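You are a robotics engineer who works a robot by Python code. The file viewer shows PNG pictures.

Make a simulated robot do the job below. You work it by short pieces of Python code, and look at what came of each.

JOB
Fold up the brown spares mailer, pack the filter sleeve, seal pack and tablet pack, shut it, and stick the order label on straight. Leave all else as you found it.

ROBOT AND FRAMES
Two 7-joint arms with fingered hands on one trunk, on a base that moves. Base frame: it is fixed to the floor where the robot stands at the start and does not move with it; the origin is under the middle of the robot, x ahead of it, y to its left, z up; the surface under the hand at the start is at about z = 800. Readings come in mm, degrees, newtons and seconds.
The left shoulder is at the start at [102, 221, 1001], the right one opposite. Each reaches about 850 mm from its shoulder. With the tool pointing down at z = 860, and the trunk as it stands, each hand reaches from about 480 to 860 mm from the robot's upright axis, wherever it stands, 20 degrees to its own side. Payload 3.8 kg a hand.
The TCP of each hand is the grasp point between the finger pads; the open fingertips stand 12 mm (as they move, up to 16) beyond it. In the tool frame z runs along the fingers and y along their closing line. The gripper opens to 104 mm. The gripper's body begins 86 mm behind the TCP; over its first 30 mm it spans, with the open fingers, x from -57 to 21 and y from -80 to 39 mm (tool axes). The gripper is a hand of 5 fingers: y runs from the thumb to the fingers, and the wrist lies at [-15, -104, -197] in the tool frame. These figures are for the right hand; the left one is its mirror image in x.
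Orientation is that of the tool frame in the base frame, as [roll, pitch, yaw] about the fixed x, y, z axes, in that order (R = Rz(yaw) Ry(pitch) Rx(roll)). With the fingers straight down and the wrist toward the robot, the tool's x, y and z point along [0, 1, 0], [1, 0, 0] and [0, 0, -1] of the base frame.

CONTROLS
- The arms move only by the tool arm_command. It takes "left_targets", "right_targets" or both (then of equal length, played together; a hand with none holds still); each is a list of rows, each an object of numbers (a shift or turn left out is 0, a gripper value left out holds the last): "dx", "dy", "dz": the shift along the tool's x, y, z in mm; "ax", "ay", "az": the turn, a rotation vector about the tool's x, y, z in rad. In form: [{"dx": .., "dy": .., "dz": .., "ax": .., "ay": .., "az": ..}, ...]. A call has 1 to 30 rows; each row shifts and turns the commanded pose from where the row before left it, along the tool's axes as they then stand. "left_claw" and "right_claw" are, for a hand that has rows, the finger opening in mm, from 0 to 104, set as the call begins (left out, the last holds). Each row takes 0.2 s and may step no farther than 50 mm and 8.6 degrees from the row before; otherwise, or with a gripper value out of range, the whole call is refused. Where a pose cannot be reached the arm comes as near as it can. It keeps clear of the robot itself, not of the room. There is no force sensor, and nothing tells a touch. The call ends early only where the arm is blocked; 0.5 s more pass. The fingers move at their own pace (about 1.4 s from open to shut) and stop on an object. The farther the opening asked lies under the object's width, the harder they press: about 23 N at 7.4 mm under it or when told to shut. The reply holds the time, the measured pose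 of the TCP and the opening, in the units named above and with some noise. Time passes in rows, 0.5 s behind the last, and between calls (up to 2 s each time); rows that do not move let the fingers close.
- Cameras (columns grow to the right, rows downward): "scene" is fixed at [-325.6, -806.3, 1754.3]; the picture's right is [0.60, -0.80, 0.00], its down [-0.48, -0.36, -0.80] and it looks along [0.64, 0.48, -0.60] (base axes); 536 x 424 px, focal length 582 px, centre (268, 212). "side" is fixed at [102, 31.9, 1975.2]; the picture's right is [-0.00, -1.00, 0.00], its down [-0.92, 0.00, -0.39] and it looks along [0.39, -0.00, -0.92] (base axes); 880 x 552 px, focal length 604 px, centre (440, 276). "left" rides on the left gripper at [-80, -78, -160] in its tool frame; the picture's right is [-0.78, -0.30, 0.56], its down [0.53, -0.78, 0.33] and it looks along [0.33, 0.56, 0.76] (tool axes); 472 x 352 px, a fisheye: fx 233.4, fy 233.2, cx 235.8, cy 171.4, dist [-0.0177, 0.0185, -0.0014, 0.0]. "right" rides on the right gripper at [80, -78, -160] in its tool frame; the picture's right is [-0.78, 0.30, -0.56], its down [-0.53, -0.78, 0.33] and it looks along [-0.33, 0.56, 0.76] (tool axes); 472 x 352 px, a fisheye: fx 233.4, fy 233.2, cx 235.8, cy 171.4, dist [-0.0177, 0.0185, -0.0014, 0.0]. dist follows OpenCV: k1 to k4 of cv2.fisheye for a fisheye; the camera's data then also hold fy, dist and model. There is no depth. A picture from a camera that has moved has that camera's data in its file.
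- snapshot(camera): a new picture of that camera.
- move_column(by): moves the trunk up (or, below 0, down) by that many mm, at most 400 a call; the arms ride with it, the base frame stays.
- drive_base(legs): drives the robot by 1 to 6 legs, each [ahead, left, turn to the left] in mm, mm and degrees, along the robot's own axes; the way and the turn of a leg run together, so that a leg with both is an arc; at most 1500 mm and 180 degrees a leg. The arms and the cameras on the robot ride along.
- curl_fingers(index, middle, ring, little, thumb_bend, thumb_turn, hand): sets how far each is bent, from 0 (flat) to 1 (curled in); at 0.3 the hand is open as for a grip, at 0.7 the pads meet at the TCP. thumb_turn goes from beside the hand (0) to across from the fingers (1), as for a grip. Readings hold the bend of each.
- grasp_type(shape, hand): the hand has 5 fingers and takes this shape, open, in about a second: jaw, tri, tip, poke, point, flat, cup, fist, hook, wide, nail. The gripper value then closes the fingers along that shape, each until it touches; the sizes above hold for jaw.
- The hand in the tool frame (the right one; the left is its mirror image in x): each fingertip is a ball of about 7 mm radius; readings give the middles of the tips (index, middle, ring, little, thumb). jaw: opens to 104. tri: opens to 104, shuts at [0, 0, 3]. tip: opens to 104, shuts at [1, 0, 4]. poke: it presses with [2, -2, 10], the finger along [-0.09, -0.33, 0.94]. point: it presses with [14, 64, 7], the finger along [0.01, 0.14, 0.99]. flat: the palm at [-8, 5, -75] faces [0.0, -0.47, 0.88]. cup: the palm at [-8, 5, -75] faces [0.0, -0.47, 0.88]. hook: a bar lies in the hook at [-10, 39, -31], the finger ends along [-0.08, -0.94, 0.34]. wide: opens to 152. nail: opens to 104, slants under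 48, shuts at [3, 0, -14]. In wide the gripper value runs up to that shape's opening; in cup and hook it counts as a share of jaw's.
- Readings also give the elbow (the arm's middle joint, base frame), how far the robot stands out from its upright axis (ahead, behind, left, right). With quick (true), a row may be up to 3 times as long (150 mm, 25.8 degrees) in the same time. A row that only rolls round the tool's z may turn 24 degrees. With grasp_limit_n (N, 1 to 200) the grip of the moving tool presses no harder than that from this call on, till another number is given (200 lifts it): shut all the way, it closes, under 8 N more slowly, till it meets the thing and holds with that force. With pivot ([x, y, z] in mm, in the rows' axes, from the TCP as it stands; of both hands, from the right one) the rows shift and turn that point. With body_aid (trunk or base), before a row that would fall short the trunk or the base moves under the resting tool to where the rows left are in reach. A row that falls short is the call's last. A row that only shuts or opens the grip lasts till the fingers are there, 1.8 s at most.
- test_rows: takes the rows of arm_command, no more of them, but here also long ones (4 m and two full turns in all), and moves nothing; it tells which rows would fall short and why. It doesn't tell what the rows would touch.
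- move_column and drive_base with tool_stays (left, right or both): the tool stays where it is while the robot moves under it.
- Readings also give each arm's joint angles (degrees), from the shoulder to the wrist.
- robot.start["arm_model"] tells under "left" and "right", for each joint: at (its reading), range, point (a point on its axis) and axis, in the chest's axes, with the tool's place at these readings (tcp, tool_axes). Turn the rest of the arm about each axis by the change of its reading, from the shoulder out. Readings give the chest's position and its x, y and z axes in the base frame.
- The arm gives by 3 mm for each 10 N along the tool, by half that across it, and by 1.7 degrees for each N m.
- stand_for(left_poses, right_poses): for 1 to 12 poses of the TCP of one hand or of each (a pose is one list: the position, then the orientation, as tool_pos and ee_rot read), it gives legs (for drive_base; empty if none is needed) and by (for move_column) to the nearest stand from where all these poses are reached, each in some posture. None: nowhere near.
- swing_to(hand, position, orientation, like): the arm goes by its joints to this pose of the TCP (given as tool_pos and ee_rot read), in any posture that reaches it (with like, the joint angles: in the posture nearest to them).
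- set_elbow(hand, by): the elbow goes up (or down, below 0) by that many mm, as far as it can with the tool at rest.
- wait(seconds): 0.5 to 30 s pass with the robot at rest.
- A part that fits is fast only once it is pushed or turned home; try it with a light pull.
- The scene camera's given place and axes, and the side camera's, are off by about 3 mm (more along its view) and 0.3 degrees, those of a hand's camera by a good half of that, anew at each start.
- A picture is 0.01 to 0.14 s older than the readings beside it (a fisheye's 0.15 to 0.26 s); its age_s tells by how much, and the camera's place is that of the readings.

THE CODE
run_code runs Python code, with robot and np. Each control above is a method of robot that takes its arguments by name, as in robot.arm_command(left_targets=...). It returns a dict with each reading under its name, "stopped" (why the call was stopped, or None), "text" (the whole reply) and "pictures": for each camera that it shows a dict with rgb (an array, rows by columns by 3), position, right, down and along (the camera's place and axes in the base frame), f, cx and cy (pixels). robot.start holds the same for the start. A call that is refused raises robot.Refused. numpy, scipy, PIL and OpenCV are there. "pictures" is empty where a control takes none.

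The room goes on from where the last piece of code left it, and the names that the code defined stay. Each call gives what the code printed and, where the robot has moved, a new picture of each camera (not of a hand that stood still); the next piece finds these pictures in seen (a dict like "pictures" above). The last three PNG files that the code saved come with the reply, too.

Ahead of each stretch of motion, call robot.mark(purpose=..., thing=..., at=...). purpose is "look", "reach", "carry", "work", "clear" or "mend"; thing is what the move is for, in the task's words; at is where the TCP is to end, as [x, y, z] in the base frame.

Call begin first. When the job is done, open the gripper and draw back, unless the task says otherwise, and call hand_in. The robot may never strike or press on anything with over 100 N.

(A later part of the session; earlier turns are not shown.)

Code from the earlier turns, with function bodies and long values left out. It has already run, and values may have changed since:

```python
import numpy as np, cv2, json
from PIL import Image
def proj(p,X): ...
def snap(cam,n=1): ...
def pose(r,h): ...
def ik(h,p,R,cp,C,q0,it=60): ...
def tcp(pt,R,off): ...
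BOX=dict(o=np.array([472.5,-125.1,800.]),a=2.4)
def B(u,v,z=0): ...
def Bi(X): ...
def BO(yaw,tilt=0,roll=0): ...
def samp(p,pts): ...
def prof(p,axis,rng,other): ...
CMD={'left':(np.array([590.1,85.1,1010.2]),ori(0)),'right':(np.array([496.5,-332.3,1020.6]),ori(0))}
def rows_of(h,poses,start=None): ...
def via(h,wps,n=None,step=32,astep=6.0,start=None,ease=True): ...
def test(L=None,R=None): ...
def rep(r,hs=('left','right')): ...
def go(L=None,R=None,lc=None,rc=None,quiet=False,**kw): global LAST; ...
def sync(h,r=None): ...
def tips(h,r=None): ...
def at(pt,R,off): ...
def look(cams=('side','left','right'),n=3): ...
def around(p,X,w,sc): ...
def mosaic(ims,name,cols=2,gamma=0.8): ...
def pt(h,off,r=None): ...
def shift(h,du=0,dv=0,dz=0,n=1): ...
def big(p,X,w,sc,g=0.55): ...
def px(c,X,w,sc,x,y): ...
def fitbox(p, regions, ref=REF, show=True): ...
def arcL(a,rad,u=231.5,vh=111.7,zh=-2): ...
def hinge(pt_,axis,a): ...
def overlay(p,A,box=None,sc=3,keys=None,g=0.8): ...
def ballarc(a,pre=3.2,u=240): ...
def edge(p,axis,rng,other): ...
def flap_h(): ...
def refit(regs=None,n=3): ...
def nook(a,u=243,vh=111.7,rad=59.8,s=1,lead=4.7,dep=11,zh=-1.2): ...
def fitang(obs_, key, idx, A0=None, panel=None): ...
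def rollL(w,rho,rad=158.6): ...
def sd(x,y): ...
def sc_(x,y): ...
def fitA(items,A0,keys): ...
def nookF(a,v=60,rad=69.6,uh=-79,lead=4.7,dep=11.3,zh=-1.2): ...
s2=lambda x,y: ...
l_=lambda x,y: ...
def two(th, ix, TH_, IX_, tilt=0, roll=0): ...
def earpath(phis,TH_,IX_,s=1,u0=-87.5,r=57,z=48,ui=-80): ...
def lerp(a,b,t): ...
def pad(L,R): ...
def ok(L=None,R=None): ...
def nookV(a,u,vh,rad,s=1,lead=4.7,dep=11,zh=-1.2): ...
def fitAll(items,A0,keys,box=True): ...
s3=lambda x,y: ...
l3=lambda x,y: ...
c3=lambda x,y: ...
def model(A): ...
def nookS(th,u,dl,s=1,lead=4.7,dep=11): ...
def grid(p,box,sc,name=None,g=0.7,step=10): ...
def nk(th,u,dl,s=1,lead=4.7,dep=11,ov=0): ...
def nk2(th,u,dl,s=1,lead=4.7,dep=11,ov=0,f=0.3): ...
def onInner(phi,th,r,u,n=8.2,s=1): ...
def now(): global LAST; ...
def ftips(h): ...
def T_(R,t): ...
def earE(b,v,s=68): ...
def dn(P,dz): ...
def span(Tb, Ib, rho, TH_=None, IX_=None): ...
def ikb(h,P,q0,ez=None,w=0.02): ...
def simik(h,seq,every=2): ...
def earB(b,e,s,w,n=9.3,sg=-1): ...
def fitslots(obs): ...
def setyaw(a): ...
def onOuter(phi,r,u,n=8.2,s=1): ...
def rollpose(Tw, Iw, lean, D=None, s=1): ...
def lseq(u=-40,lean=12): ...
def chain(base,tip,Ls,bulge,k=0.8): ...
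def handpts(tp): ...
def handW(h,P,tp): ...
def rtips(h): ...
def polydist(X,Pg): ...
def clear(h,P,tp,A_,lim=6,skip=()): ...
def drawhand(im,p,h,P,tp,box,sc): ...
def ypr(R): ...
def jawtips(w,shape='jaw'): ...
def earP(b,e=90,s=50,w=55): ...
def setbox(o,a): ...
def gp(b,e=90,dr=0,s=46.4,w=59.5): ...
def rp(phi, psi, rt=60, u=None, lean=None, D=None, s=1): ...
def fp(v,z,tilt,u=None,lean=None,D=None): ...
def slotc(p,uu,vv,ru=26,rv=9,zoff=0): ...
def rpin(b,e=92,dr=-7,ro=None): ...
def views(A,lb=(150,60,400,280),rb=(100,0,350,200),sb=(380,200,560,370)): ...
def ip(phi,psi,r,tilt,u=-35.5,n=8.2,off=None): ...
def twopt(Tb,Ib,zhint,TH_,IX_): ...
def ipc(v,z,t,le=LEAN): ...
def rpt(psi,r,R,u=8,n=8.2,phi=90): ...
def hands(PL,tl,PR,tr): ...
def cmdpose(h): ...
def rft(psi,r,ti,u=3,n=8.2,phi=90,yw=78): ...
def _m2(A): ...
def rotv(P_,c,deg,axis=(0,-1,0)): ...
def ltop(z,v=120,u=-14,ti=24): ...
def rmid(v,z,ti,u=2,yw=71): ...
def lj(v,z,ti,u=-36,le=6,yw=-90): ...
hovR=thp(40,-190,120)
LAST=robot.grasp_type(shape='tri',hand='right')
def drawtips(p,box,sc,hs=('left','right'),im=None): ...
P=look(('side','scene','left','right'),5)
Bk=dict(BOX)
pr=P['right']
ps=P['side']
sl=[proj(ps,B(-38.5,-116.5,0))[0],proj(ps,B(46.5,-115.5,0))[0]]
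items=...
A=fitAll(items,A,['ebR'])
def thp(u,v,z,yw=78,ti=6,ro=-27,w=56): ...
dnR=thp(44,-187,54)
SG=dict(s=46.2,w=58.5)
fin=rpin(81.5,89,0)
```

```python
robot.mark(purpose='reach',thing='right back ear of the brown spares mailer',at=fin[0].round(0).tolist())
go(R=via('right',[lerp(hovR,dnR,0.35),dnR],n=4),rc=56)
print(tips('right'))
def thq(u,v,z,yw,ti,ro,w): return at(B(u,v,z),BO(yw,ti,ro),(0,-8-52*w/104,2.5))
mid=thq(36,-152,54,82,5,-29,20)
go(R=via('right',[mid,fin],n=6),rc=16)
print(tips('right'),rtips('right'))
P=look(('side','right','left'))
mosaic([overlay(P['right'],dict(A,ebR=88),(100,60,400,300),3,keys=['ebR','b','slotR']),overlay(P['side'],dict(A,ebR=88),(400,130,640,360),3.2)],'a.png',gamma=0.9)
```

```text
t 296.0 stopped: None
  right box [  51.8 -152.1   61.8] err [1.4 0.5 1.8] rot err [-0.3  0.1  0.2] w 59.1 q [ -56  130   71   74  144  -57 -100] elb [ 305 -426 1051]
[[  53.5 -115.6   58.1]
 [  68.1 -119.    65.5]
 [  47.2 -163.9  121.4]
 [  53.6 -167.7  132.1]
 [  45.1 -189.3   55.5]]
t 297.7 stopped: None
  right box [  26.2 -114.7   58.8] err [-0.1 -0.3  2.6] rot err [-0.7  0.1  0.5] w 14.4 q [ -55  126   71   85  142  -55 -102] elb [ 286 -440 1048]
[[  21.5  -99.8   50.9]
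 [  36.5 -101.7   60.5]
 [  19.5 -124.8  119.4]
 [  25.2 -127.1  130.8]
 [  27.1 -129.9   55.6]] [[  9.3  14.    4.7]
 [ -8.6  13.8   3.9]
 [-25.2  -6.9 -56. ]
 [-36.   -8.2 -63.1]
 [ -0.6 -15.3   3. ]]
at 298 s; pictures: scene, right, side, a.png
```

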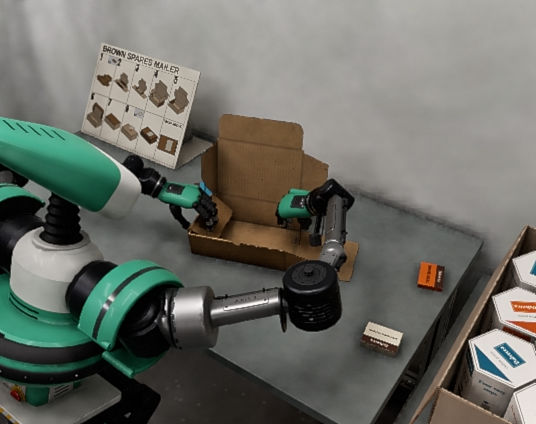

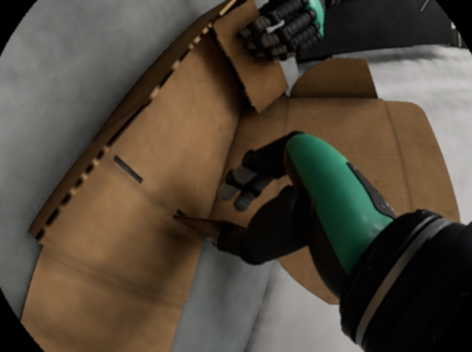

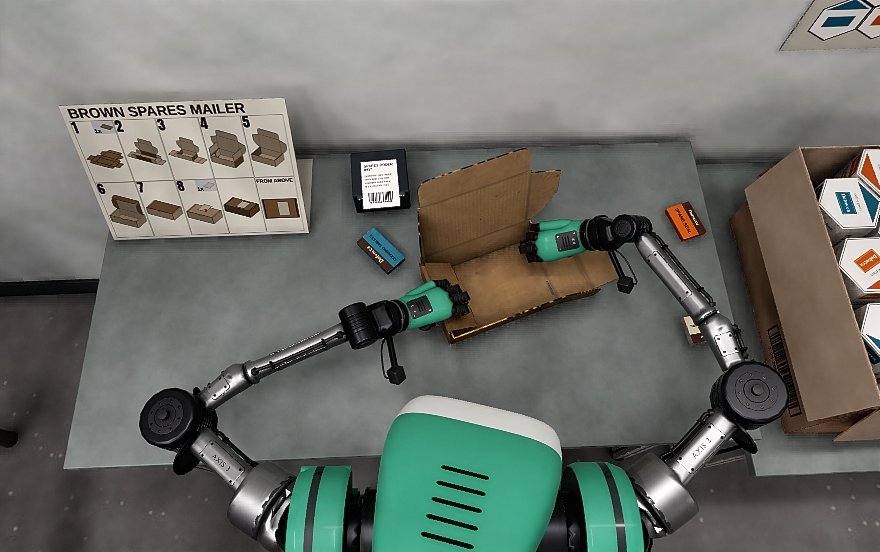

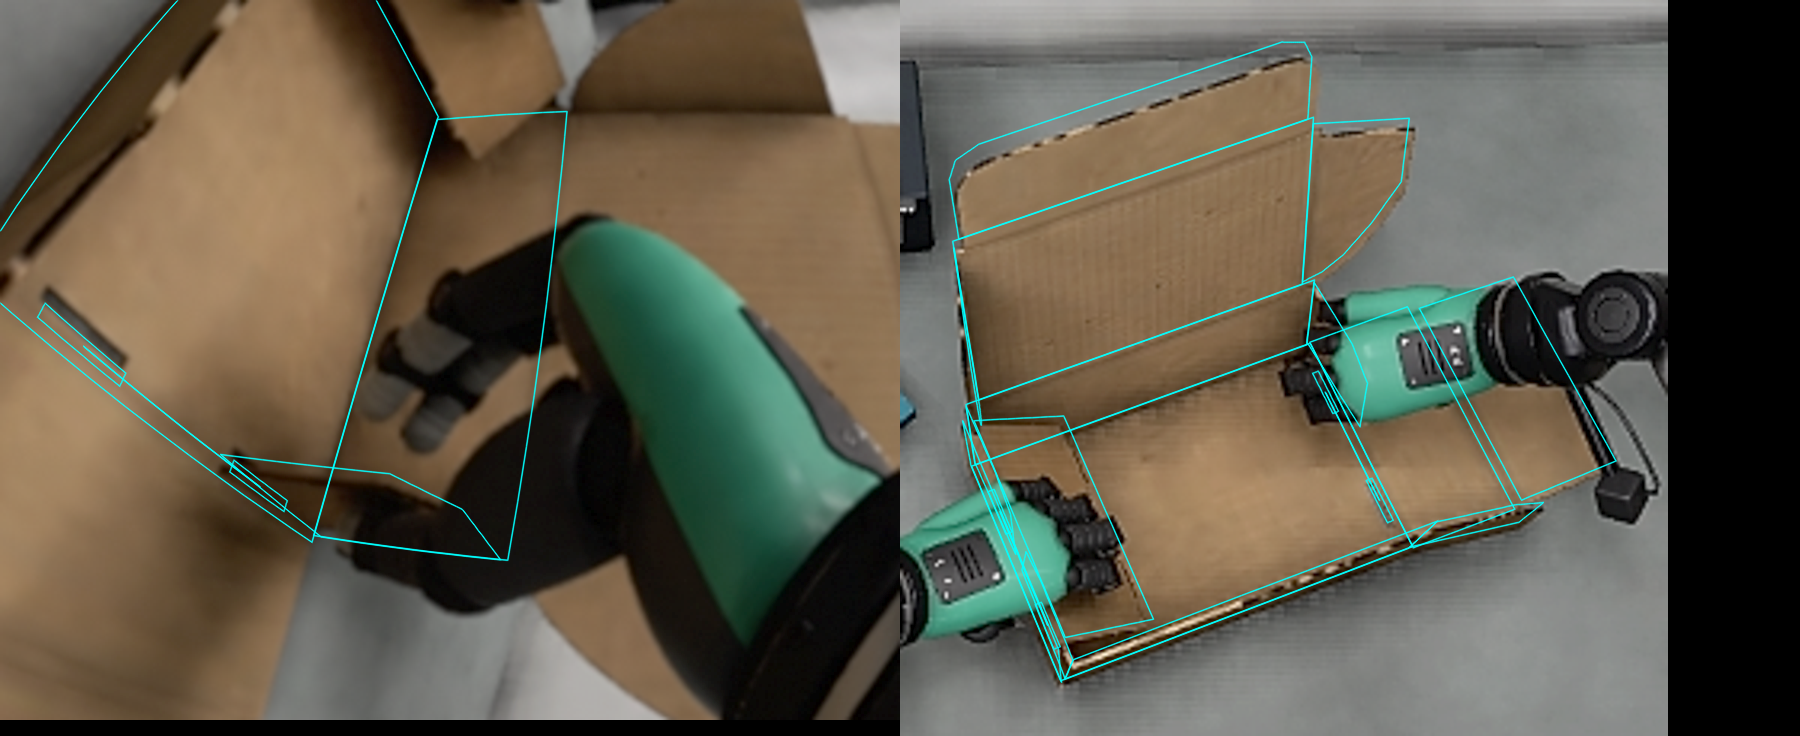

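```python
go(R=[CMD['right']],rc=0)
print(tips('right'),rtips('right'))
robot.mark(purpose='work',thing='back wall of the brown spares mailer',at=rpin(93)[0].round(0).tolist())
go(R=[rpin(84,90,-3),rpin(87,91,-5),rpin(90,92,-6),rpin(93,92,-7)])
rep(LAST,['left']);print(tips('right'),tips('left'))
P=look(('side','right','left','scene'))
A.update(b=89,ebR=91)
views(A,lb=(150,60,400,280),rb=(120,0,370,260),sb=(400,130,640,360))
```

```text
t 299.4 stopped: None
  right box [  26.3 -114.7   58.4] err [ 0.  -0.3  2.2] rot err [-0.6  0.   0.4] w 4.4 q [ -55  126   71   85  142  -55 -102] elb [ 286 -440 1048]
[[  21.3 -110.7   53.4]
 [  37.3 -112.    63. ]
 [  16.2 -125.8  121.7]
 [  24.4 -126.9  132.4]
 [  26.4 -121.9   56.3]] [[  7.1   3.4   1.9]
 [-11.5   3.8   1.6]
 [-23.8  -7.9 -60. ]
 [-36.3  -7.8 -65.2]
 [  0.3  -7.3   1.7]]
t 300.6 stopped: None
  right box [  23.6 -109.9   47.8] err [0.8 1.9 7.1] rot err [-0.3 -0.6  0.1] w 2.5 q [ -56  122   71   91  141  -49 -105] elb [ 275 -454 1040]
t 300.6 stopped: None
  left box [-40.  111.2  54.3] err [-0.7  1.9  1.5] rot err [-0.3 -0.1  0.2] w 39.1 q [ 95  60 -77 128  80 -36   0] elb [270 459 973]
[[  21.8 -107.8   44.5]
 [  30.3 -108.5   50.1]
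 [   6.6 -118.   115. ]
 [  13.5 -119.8  126.3]
 [  25.5 -119.6   47. ]] [[-46.   85.4  60.5]
 [-28.8  86.3  61.3]
 [-12.8  92.1  64.5]
 [  1.4  97.   77.4]
 [-40.  135.2  41.4]]
at 301 s; pictures: scene, right, side, a.png
```

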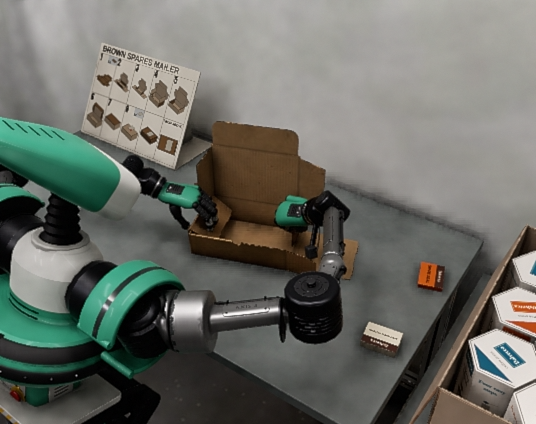

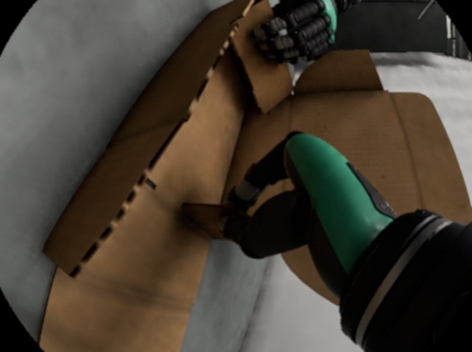

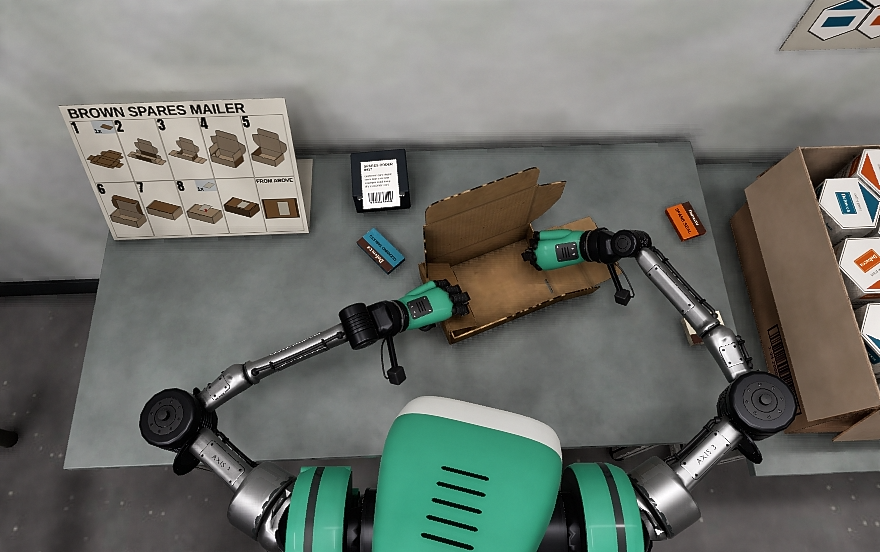

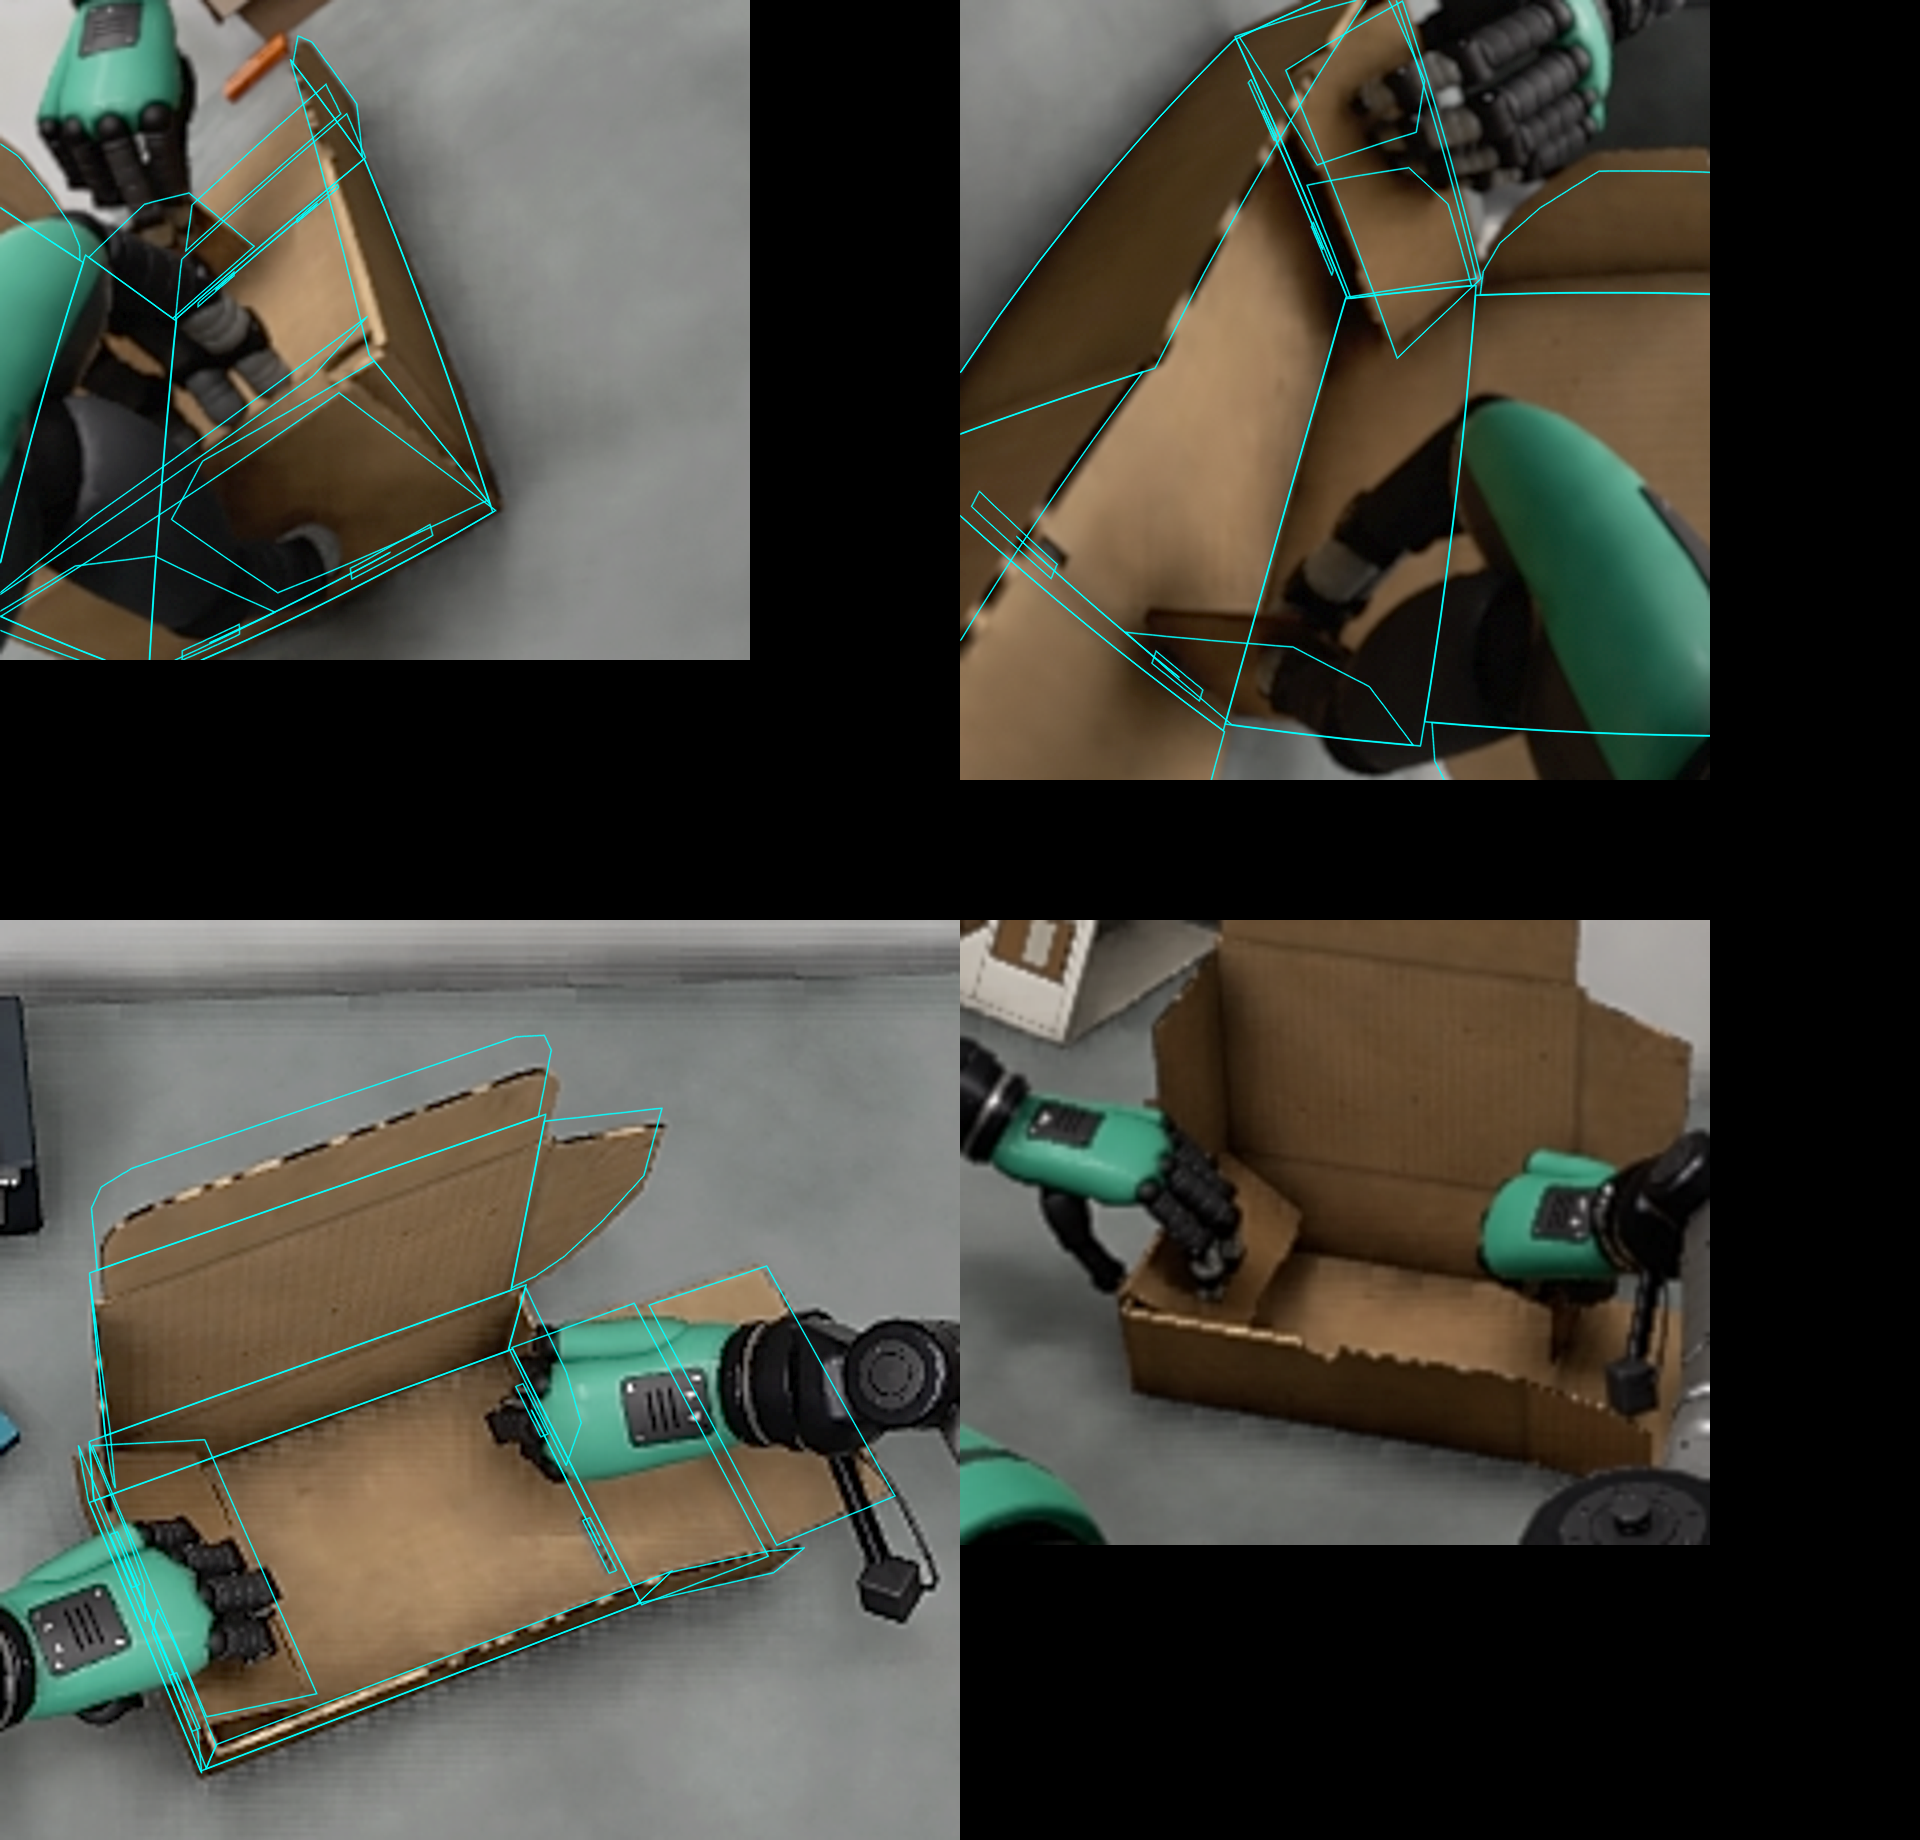

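```python
A.update(b=90,l=-0.5)
def st(h='left'):
    T=tips(h);print(h,'idx',T[0],'mid',T[1],'ring',T[2],'th',T[4],'bend',LAST[h+'_bend'])
robot.mark(purpose='work',thing='left inner wall of the brown spares mailer',at=lj(120.3,16,-5,u=-39)[0].round(0).tolist())
CMD['left']=cmdpose('left');print(Bi(CMD['left'][0]),Bi(lj(109,50,22,u=-39)[0]))
go(L=via('left',[lj(109,42,12,u=-39)],n=3,ease=False),lc=37);st();rep(LAST,['right'])
```

```text
[-39.7 110.1  52.1] [-39.3 110.1  52.8]
t 301.7 stopped: None
  left box [-40.5 108.9  48.3] err [-0.8 -1.1  3.4] rot err [0.1 0.7 0.6] w 34.2 q [100  54 -78 124  81 -49   3] elb [296 438 979]
left idx [-45.9  85.7  47.9] mid [-29.   85.7  50. ] ring [-13.9  90.2  54.9] th [-40.  132.8  41. ] bend [0.58, 0.58, 0.61, 0.62, 0.56, 1.0]
t 301.7 stopped: None
  right box [  22.9 -111.6   47.6] err [0.8 0.1 6.9] rot err [-0.2 -0.7  0.2] w 1.0 q [ -56  122   71   91  141  -49 -105] elb [ 279 -455 1042]
at 302 s; pictures: scene, left, side
```

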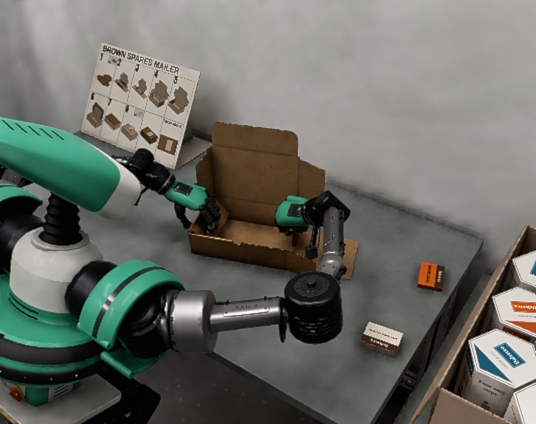

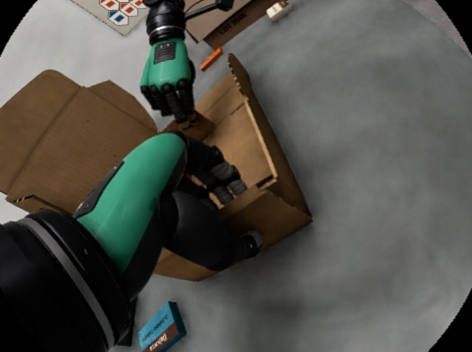

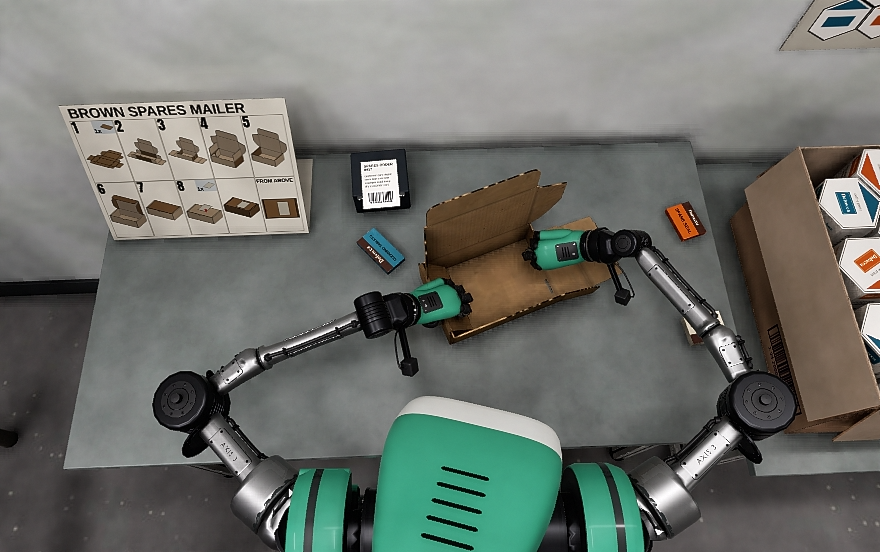

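```python
go(L=via('left',[lj(109.5,32,1,u=-39)],n=3,ease=False),lc=34);st();rep(LAST,['right'])
P=look(('side','right','left','scene'))
A.update(iL=150,sL=89)
views(A,lb=(150,60,400,280),rb=(120,0,370,200),sb=(400,230,560,360))
```

```text
t 302.8 stopped: None
  left box [-41.2 107.2  41.9] err [-0.9 -2.8  6.9] rot err [-0.3  1.   0.3] w 34.1 q [106  46 -81 119  84 -60   4] elb [327 412 996]
left idx [-46.4  82.8  37.5] mid [-30.6  83.3  39.1] ring [-14.8  87.4  44.6] th [-41.  133.4  38.6] bend [0.57, 0.57, 0.6, 0.62, 0.56, 1.0]
t 302.8 stopped: None
  right box [  22.6 -110.6   45.7] err [0.2 0.9 5. ] rot err [-0.2 -0.7  0.3] w 1.0 q [ -56  122   72   91  141  -49 -105] elb [ 278 -454 1037]
at 303 s; pictures: scene, left, side, a.png
```

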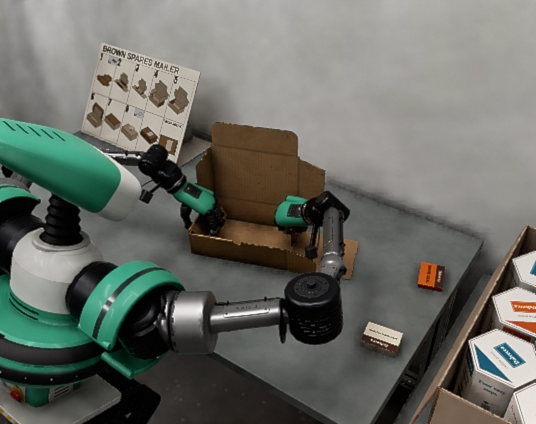

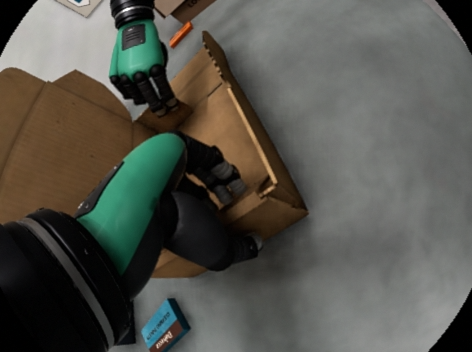

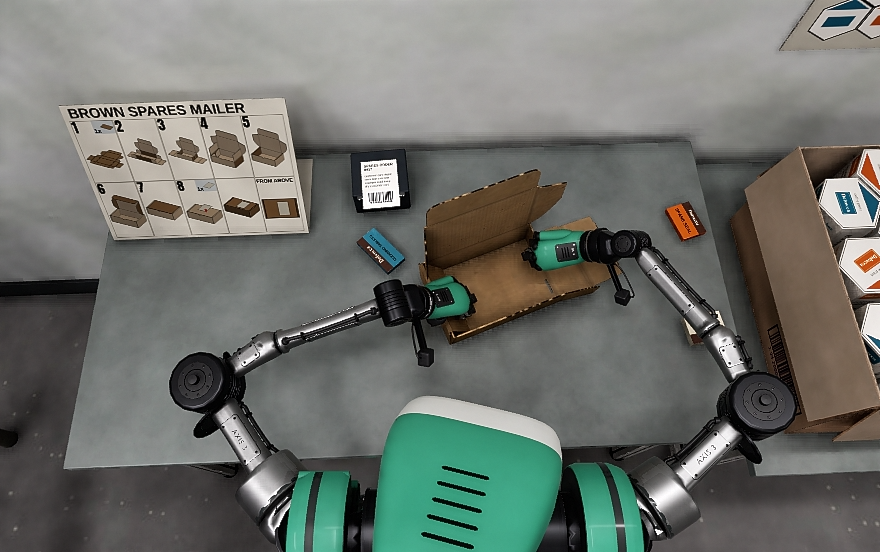

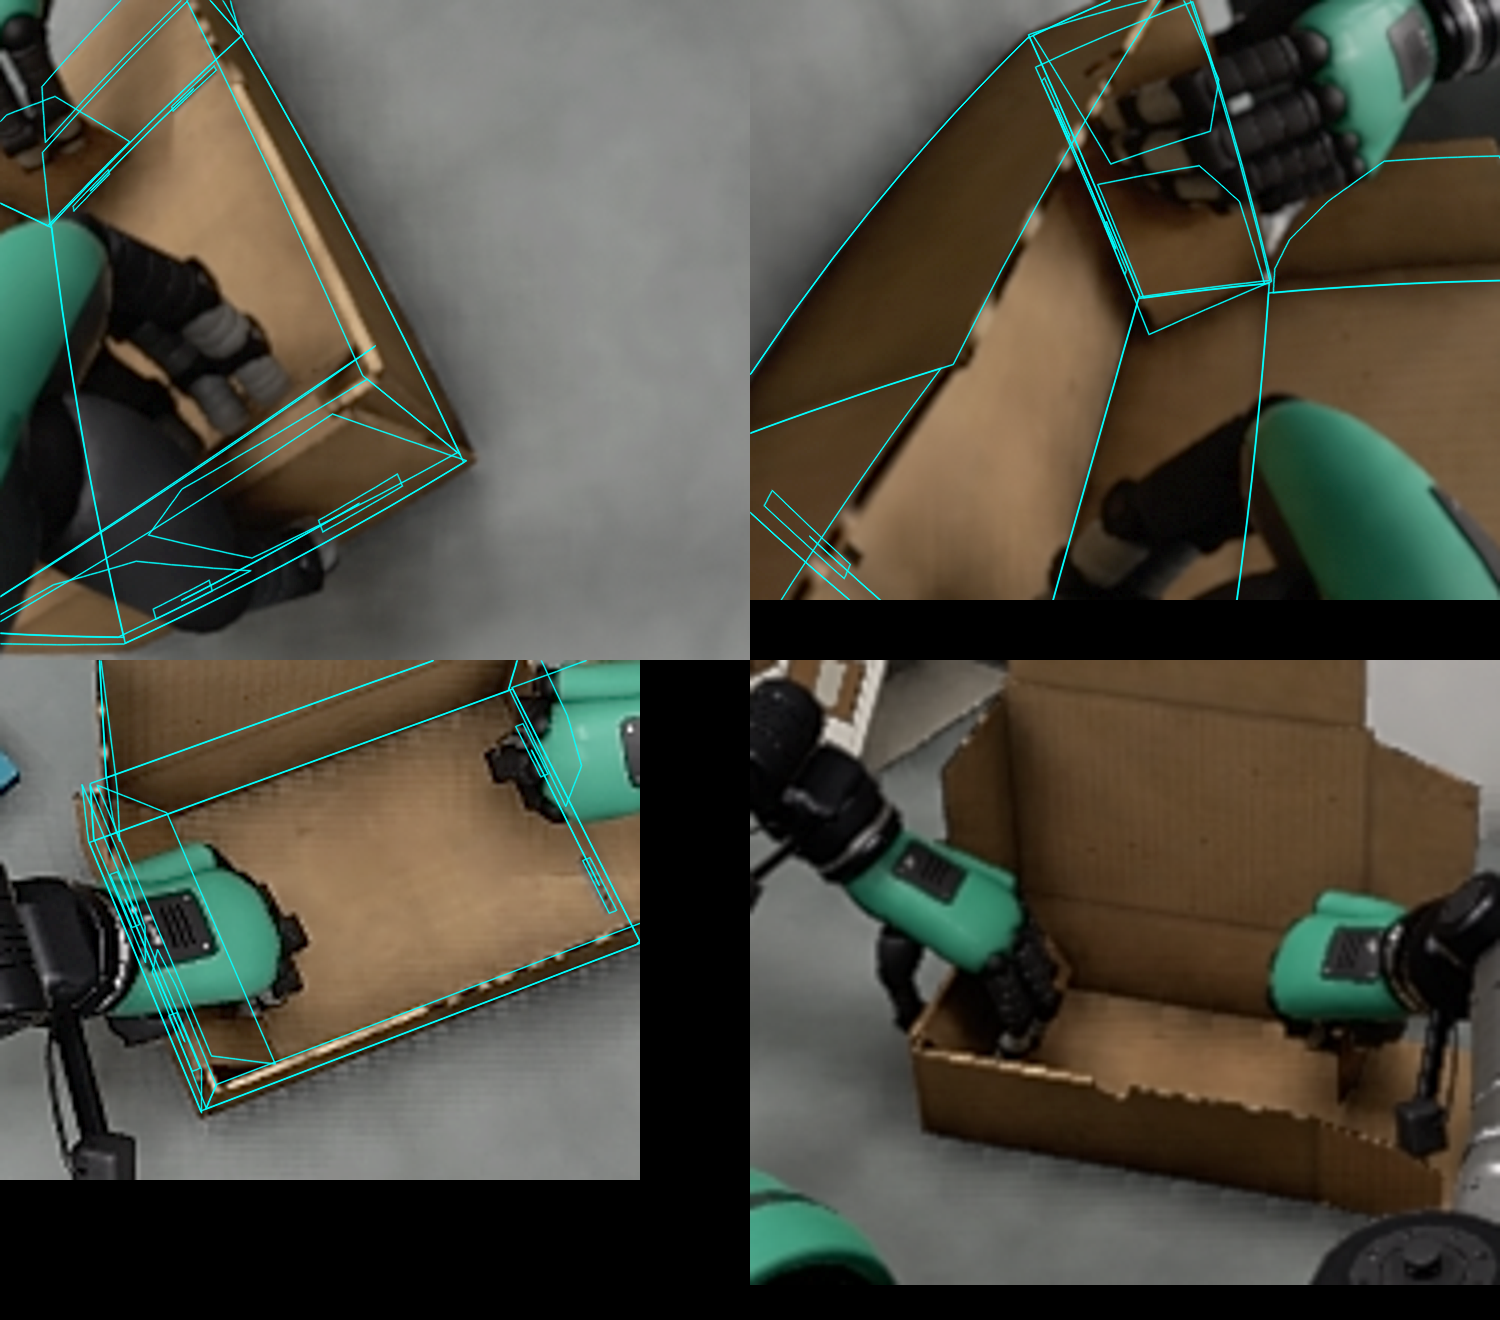

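```python
go(L=via('left',[lj(113,27,-2,u=-39)],n=4,ease=False),lc=0);st();rep(LAST,['right']);print(rtips('left'))
P=look(('side','right','left','scene'))
A.update(iL=160,sL=89)
views(A,lb=(150,60,400,280),rb=(120,0,370,200),sb=(400,230,560,360))
```

```text
t 304.0 stopped: None
  left box [-40.7 109.2  40. ] err [ 0. -4. 10.] rot err [-0.6  0.4  0.3] w 33.7 q [107  45 -81 118  84 -62   4] elb [332 406 998]
left idx [-45.7  86.3  36.3] mid [-30.2  85.4  36.2] ring [-12.5  90.5  42.7] th [-41.1 132.8  37.5] bend [0.58, 0.57, 0.61, 0.61, 0.58, 1.0]
t 304.0 stopped: None
  right box [  22.4 -110.5   45.7] err [0.  0.9 5. ] rot err [-0.3 -0.7  0.4] w 0.9 q [ -56  122   72   91  141  -49 -105] elb [ 278 -454 1037]
[[  5.3  23.    2.6]
 [-10.1  24.    4.1]
 [-28.3  18.8  -0.6]
 [-42.3  20.7 -12.5]
 [  0.5 -23.5   3.1]]
at 304 s; pictures: scene, side, a.png
```

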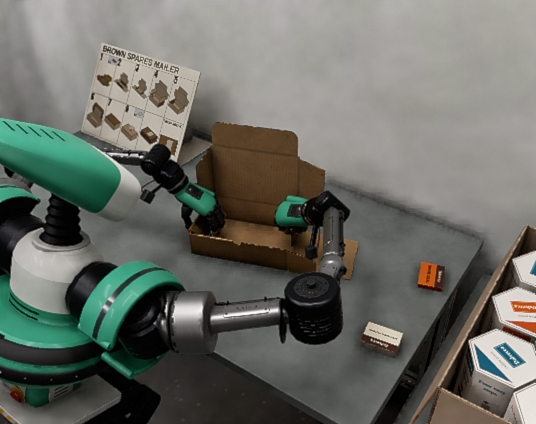

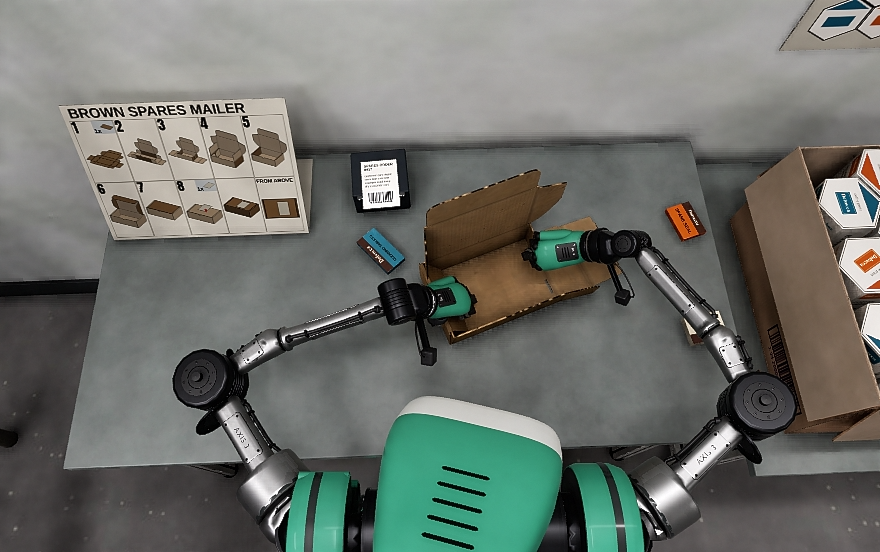

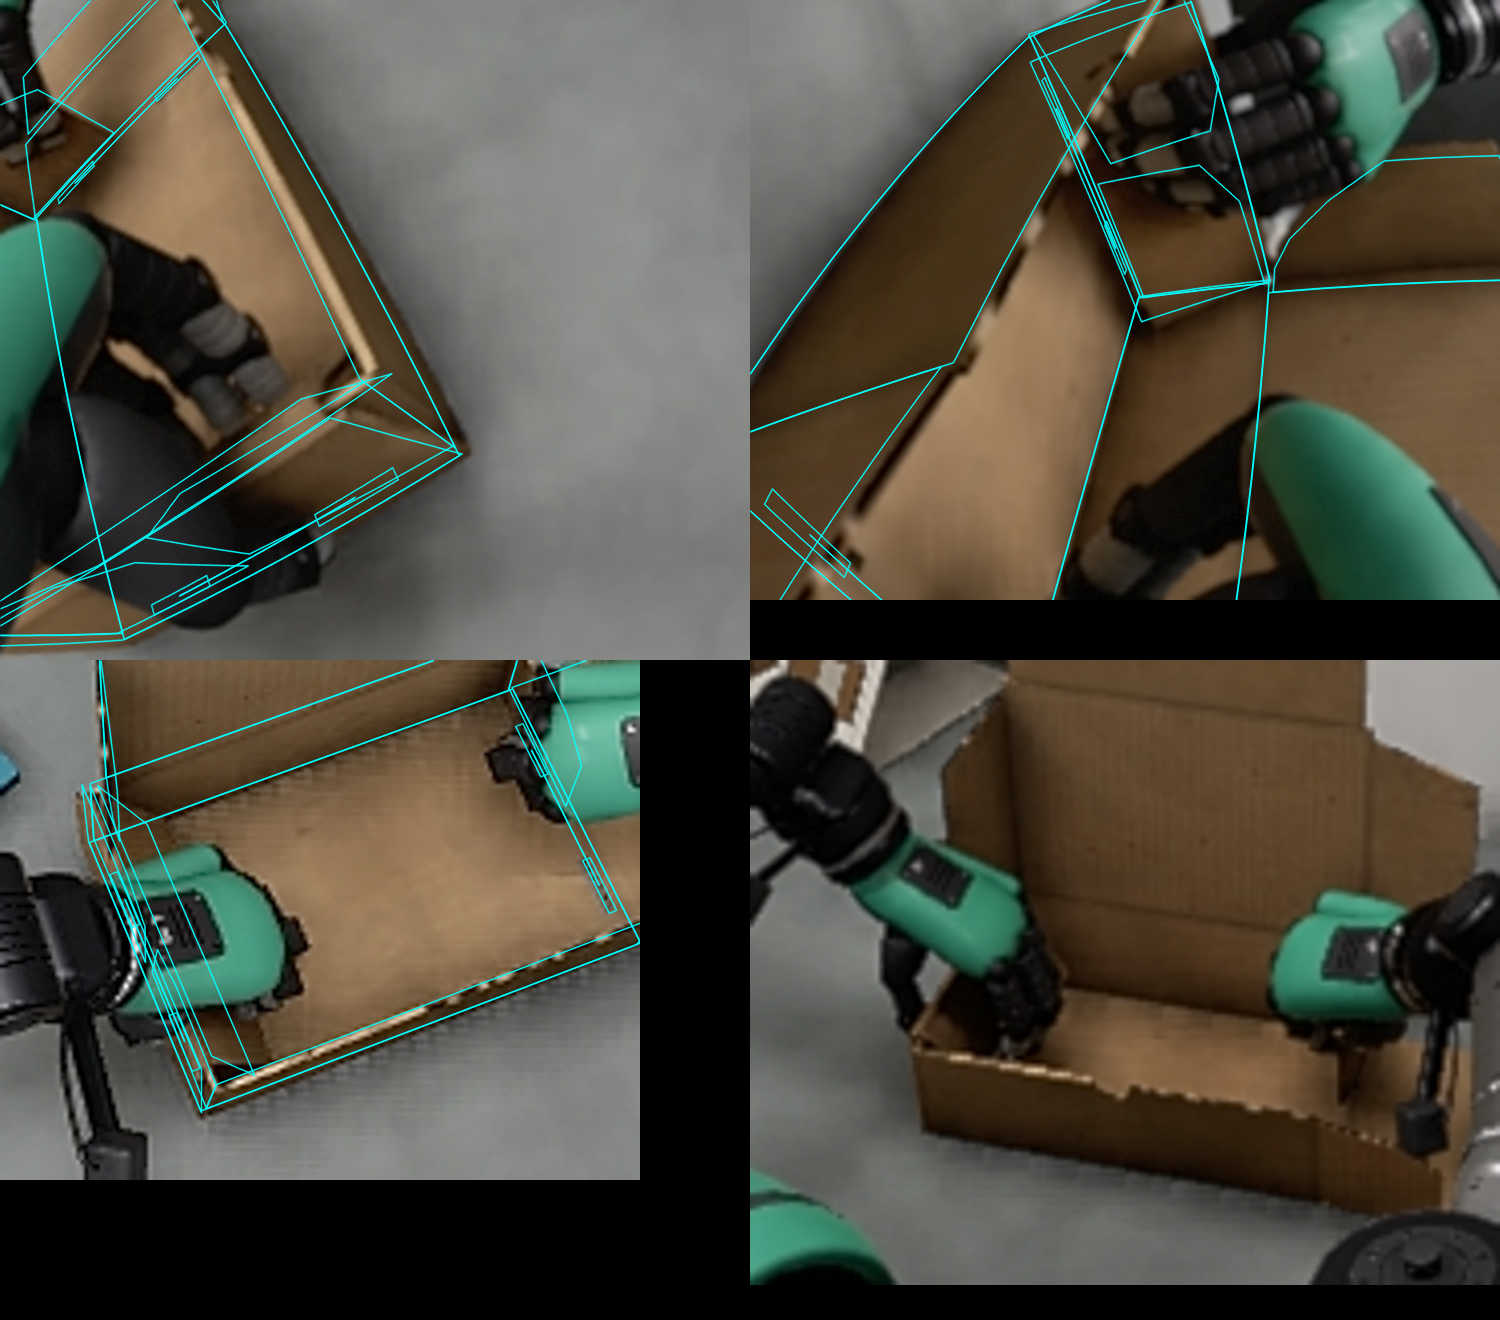

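```python
P['left']=snap('left',8);P['side']=snap('side',8);P['right']=snap('right',6)
mosaic([grid(P['left'],(215,150,315,240),9,g=0.65),grid(P['side'],(430,305,490,355),15,g=0.65),grid(P['right'],(200,0,310,120),7,g=0.6),grid(P['side'],(405,245,465,295),15,g=0.65)],'a.png',gamma=1)
```

```text
at 304 s; pictures: a.png
```

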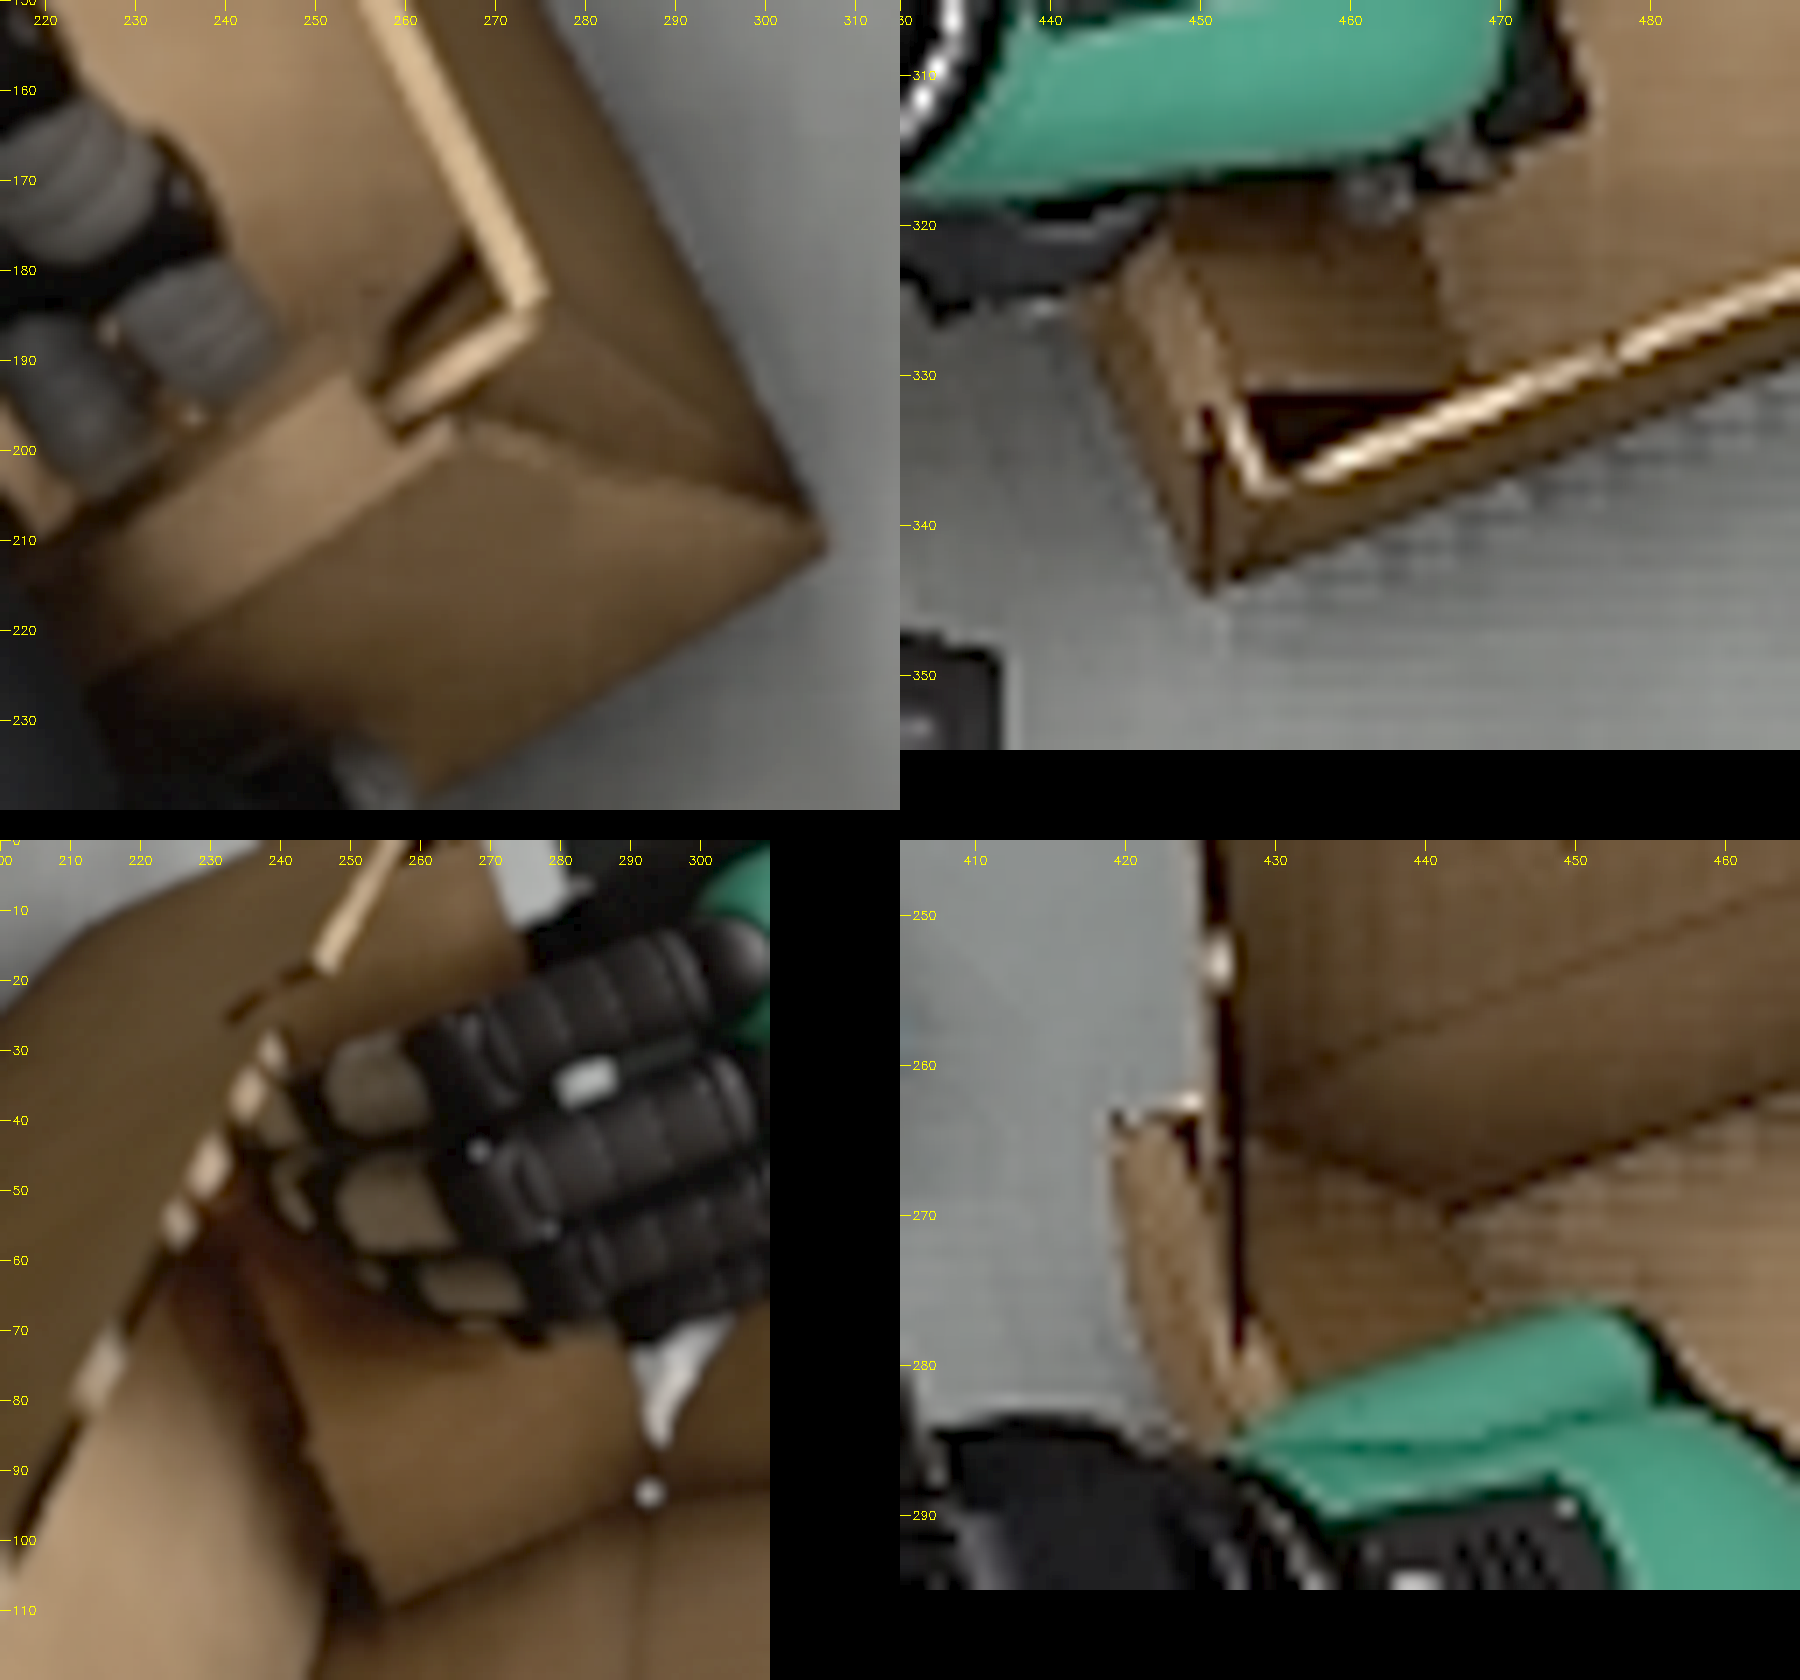

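```python
robot.mark(purpose='mend',thing='left inner wall of the brown spares mailer',at=lj(104.5,34,0,u=-39)[0].round(0).tolist())
go(L=via('left',[lj(104.5,34,0,u=-39)],n=3,ease=False),lc=44);st();rep(LAST,['right'])
A.update(iL=141,sL=89)
# right: thumb sweep of the back ear to 140 deg
def thsw(e,b=84,s=50,w=56,cl=16,yw=85.5,ro=-30): return at(B(*earB(b,e,s,w,n=8.2)),BO(yw,4,ro),(0,-8-52*cl/104,3))
path=[thsw(e,yw=yw) for e,yw in ((95,85),(110,85),(125,85),(141,85))]
for e,q in zip((95,110,125,141),path): print(e,Bi(q[0]),clear('right',q,jawtips(16,'tri'),dict(A,b=84,ebR=e),9),hands(pose(LAST,'left'),rtips('left'),q,jawtips(16,'tri')))
print(ok(R=path))
```

```text
t 305.5 stopped: None
  left box [-39.4 104.8  38.2] err [-0.2  0.3  1.2] rot err [0.4 1.1 0.2] w 45.1 q [106  44 -81 117  84 -61   4] elb [330 401 995]
left idx [-44.5  76.1  34.5] mid [-27.1  75.5  34.7] ring [-11.7  79.8  40. ] th [-39.3 135.   37. ] bend [0.53, 0.53, 0.57, 0.57, 0.51, 1.0]
t 305.5 stopped: None
  right box [  22.8 -110.1   45.8] err [0.2 1.4 5.1] rot err [-0.2 -0.6  0.3] w 0.9 q [ -56  122   72   91  141  -49 -105] elb [ 278 -454 1037]
95 [  27.9 -107.7   59.3] [(0.1, 'ebR', 'thT')] 118.0
110 [ 29.  -93.   59.2] [(0.1, 'ebR', 'thT')] 104.0
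125 [ 33.8 -79.   58.7] [(0.2, 'ebR', 'thT'), (7.5, 'ebR', 'ixT')] 91.0
141 [ 42.7 -66.1  57.8] [(0.2, 'ebR', 'thT'), (4.0, 'ebR', 'ixT')] 81.0
True
at 306 s; pictures: scene, left, side
```

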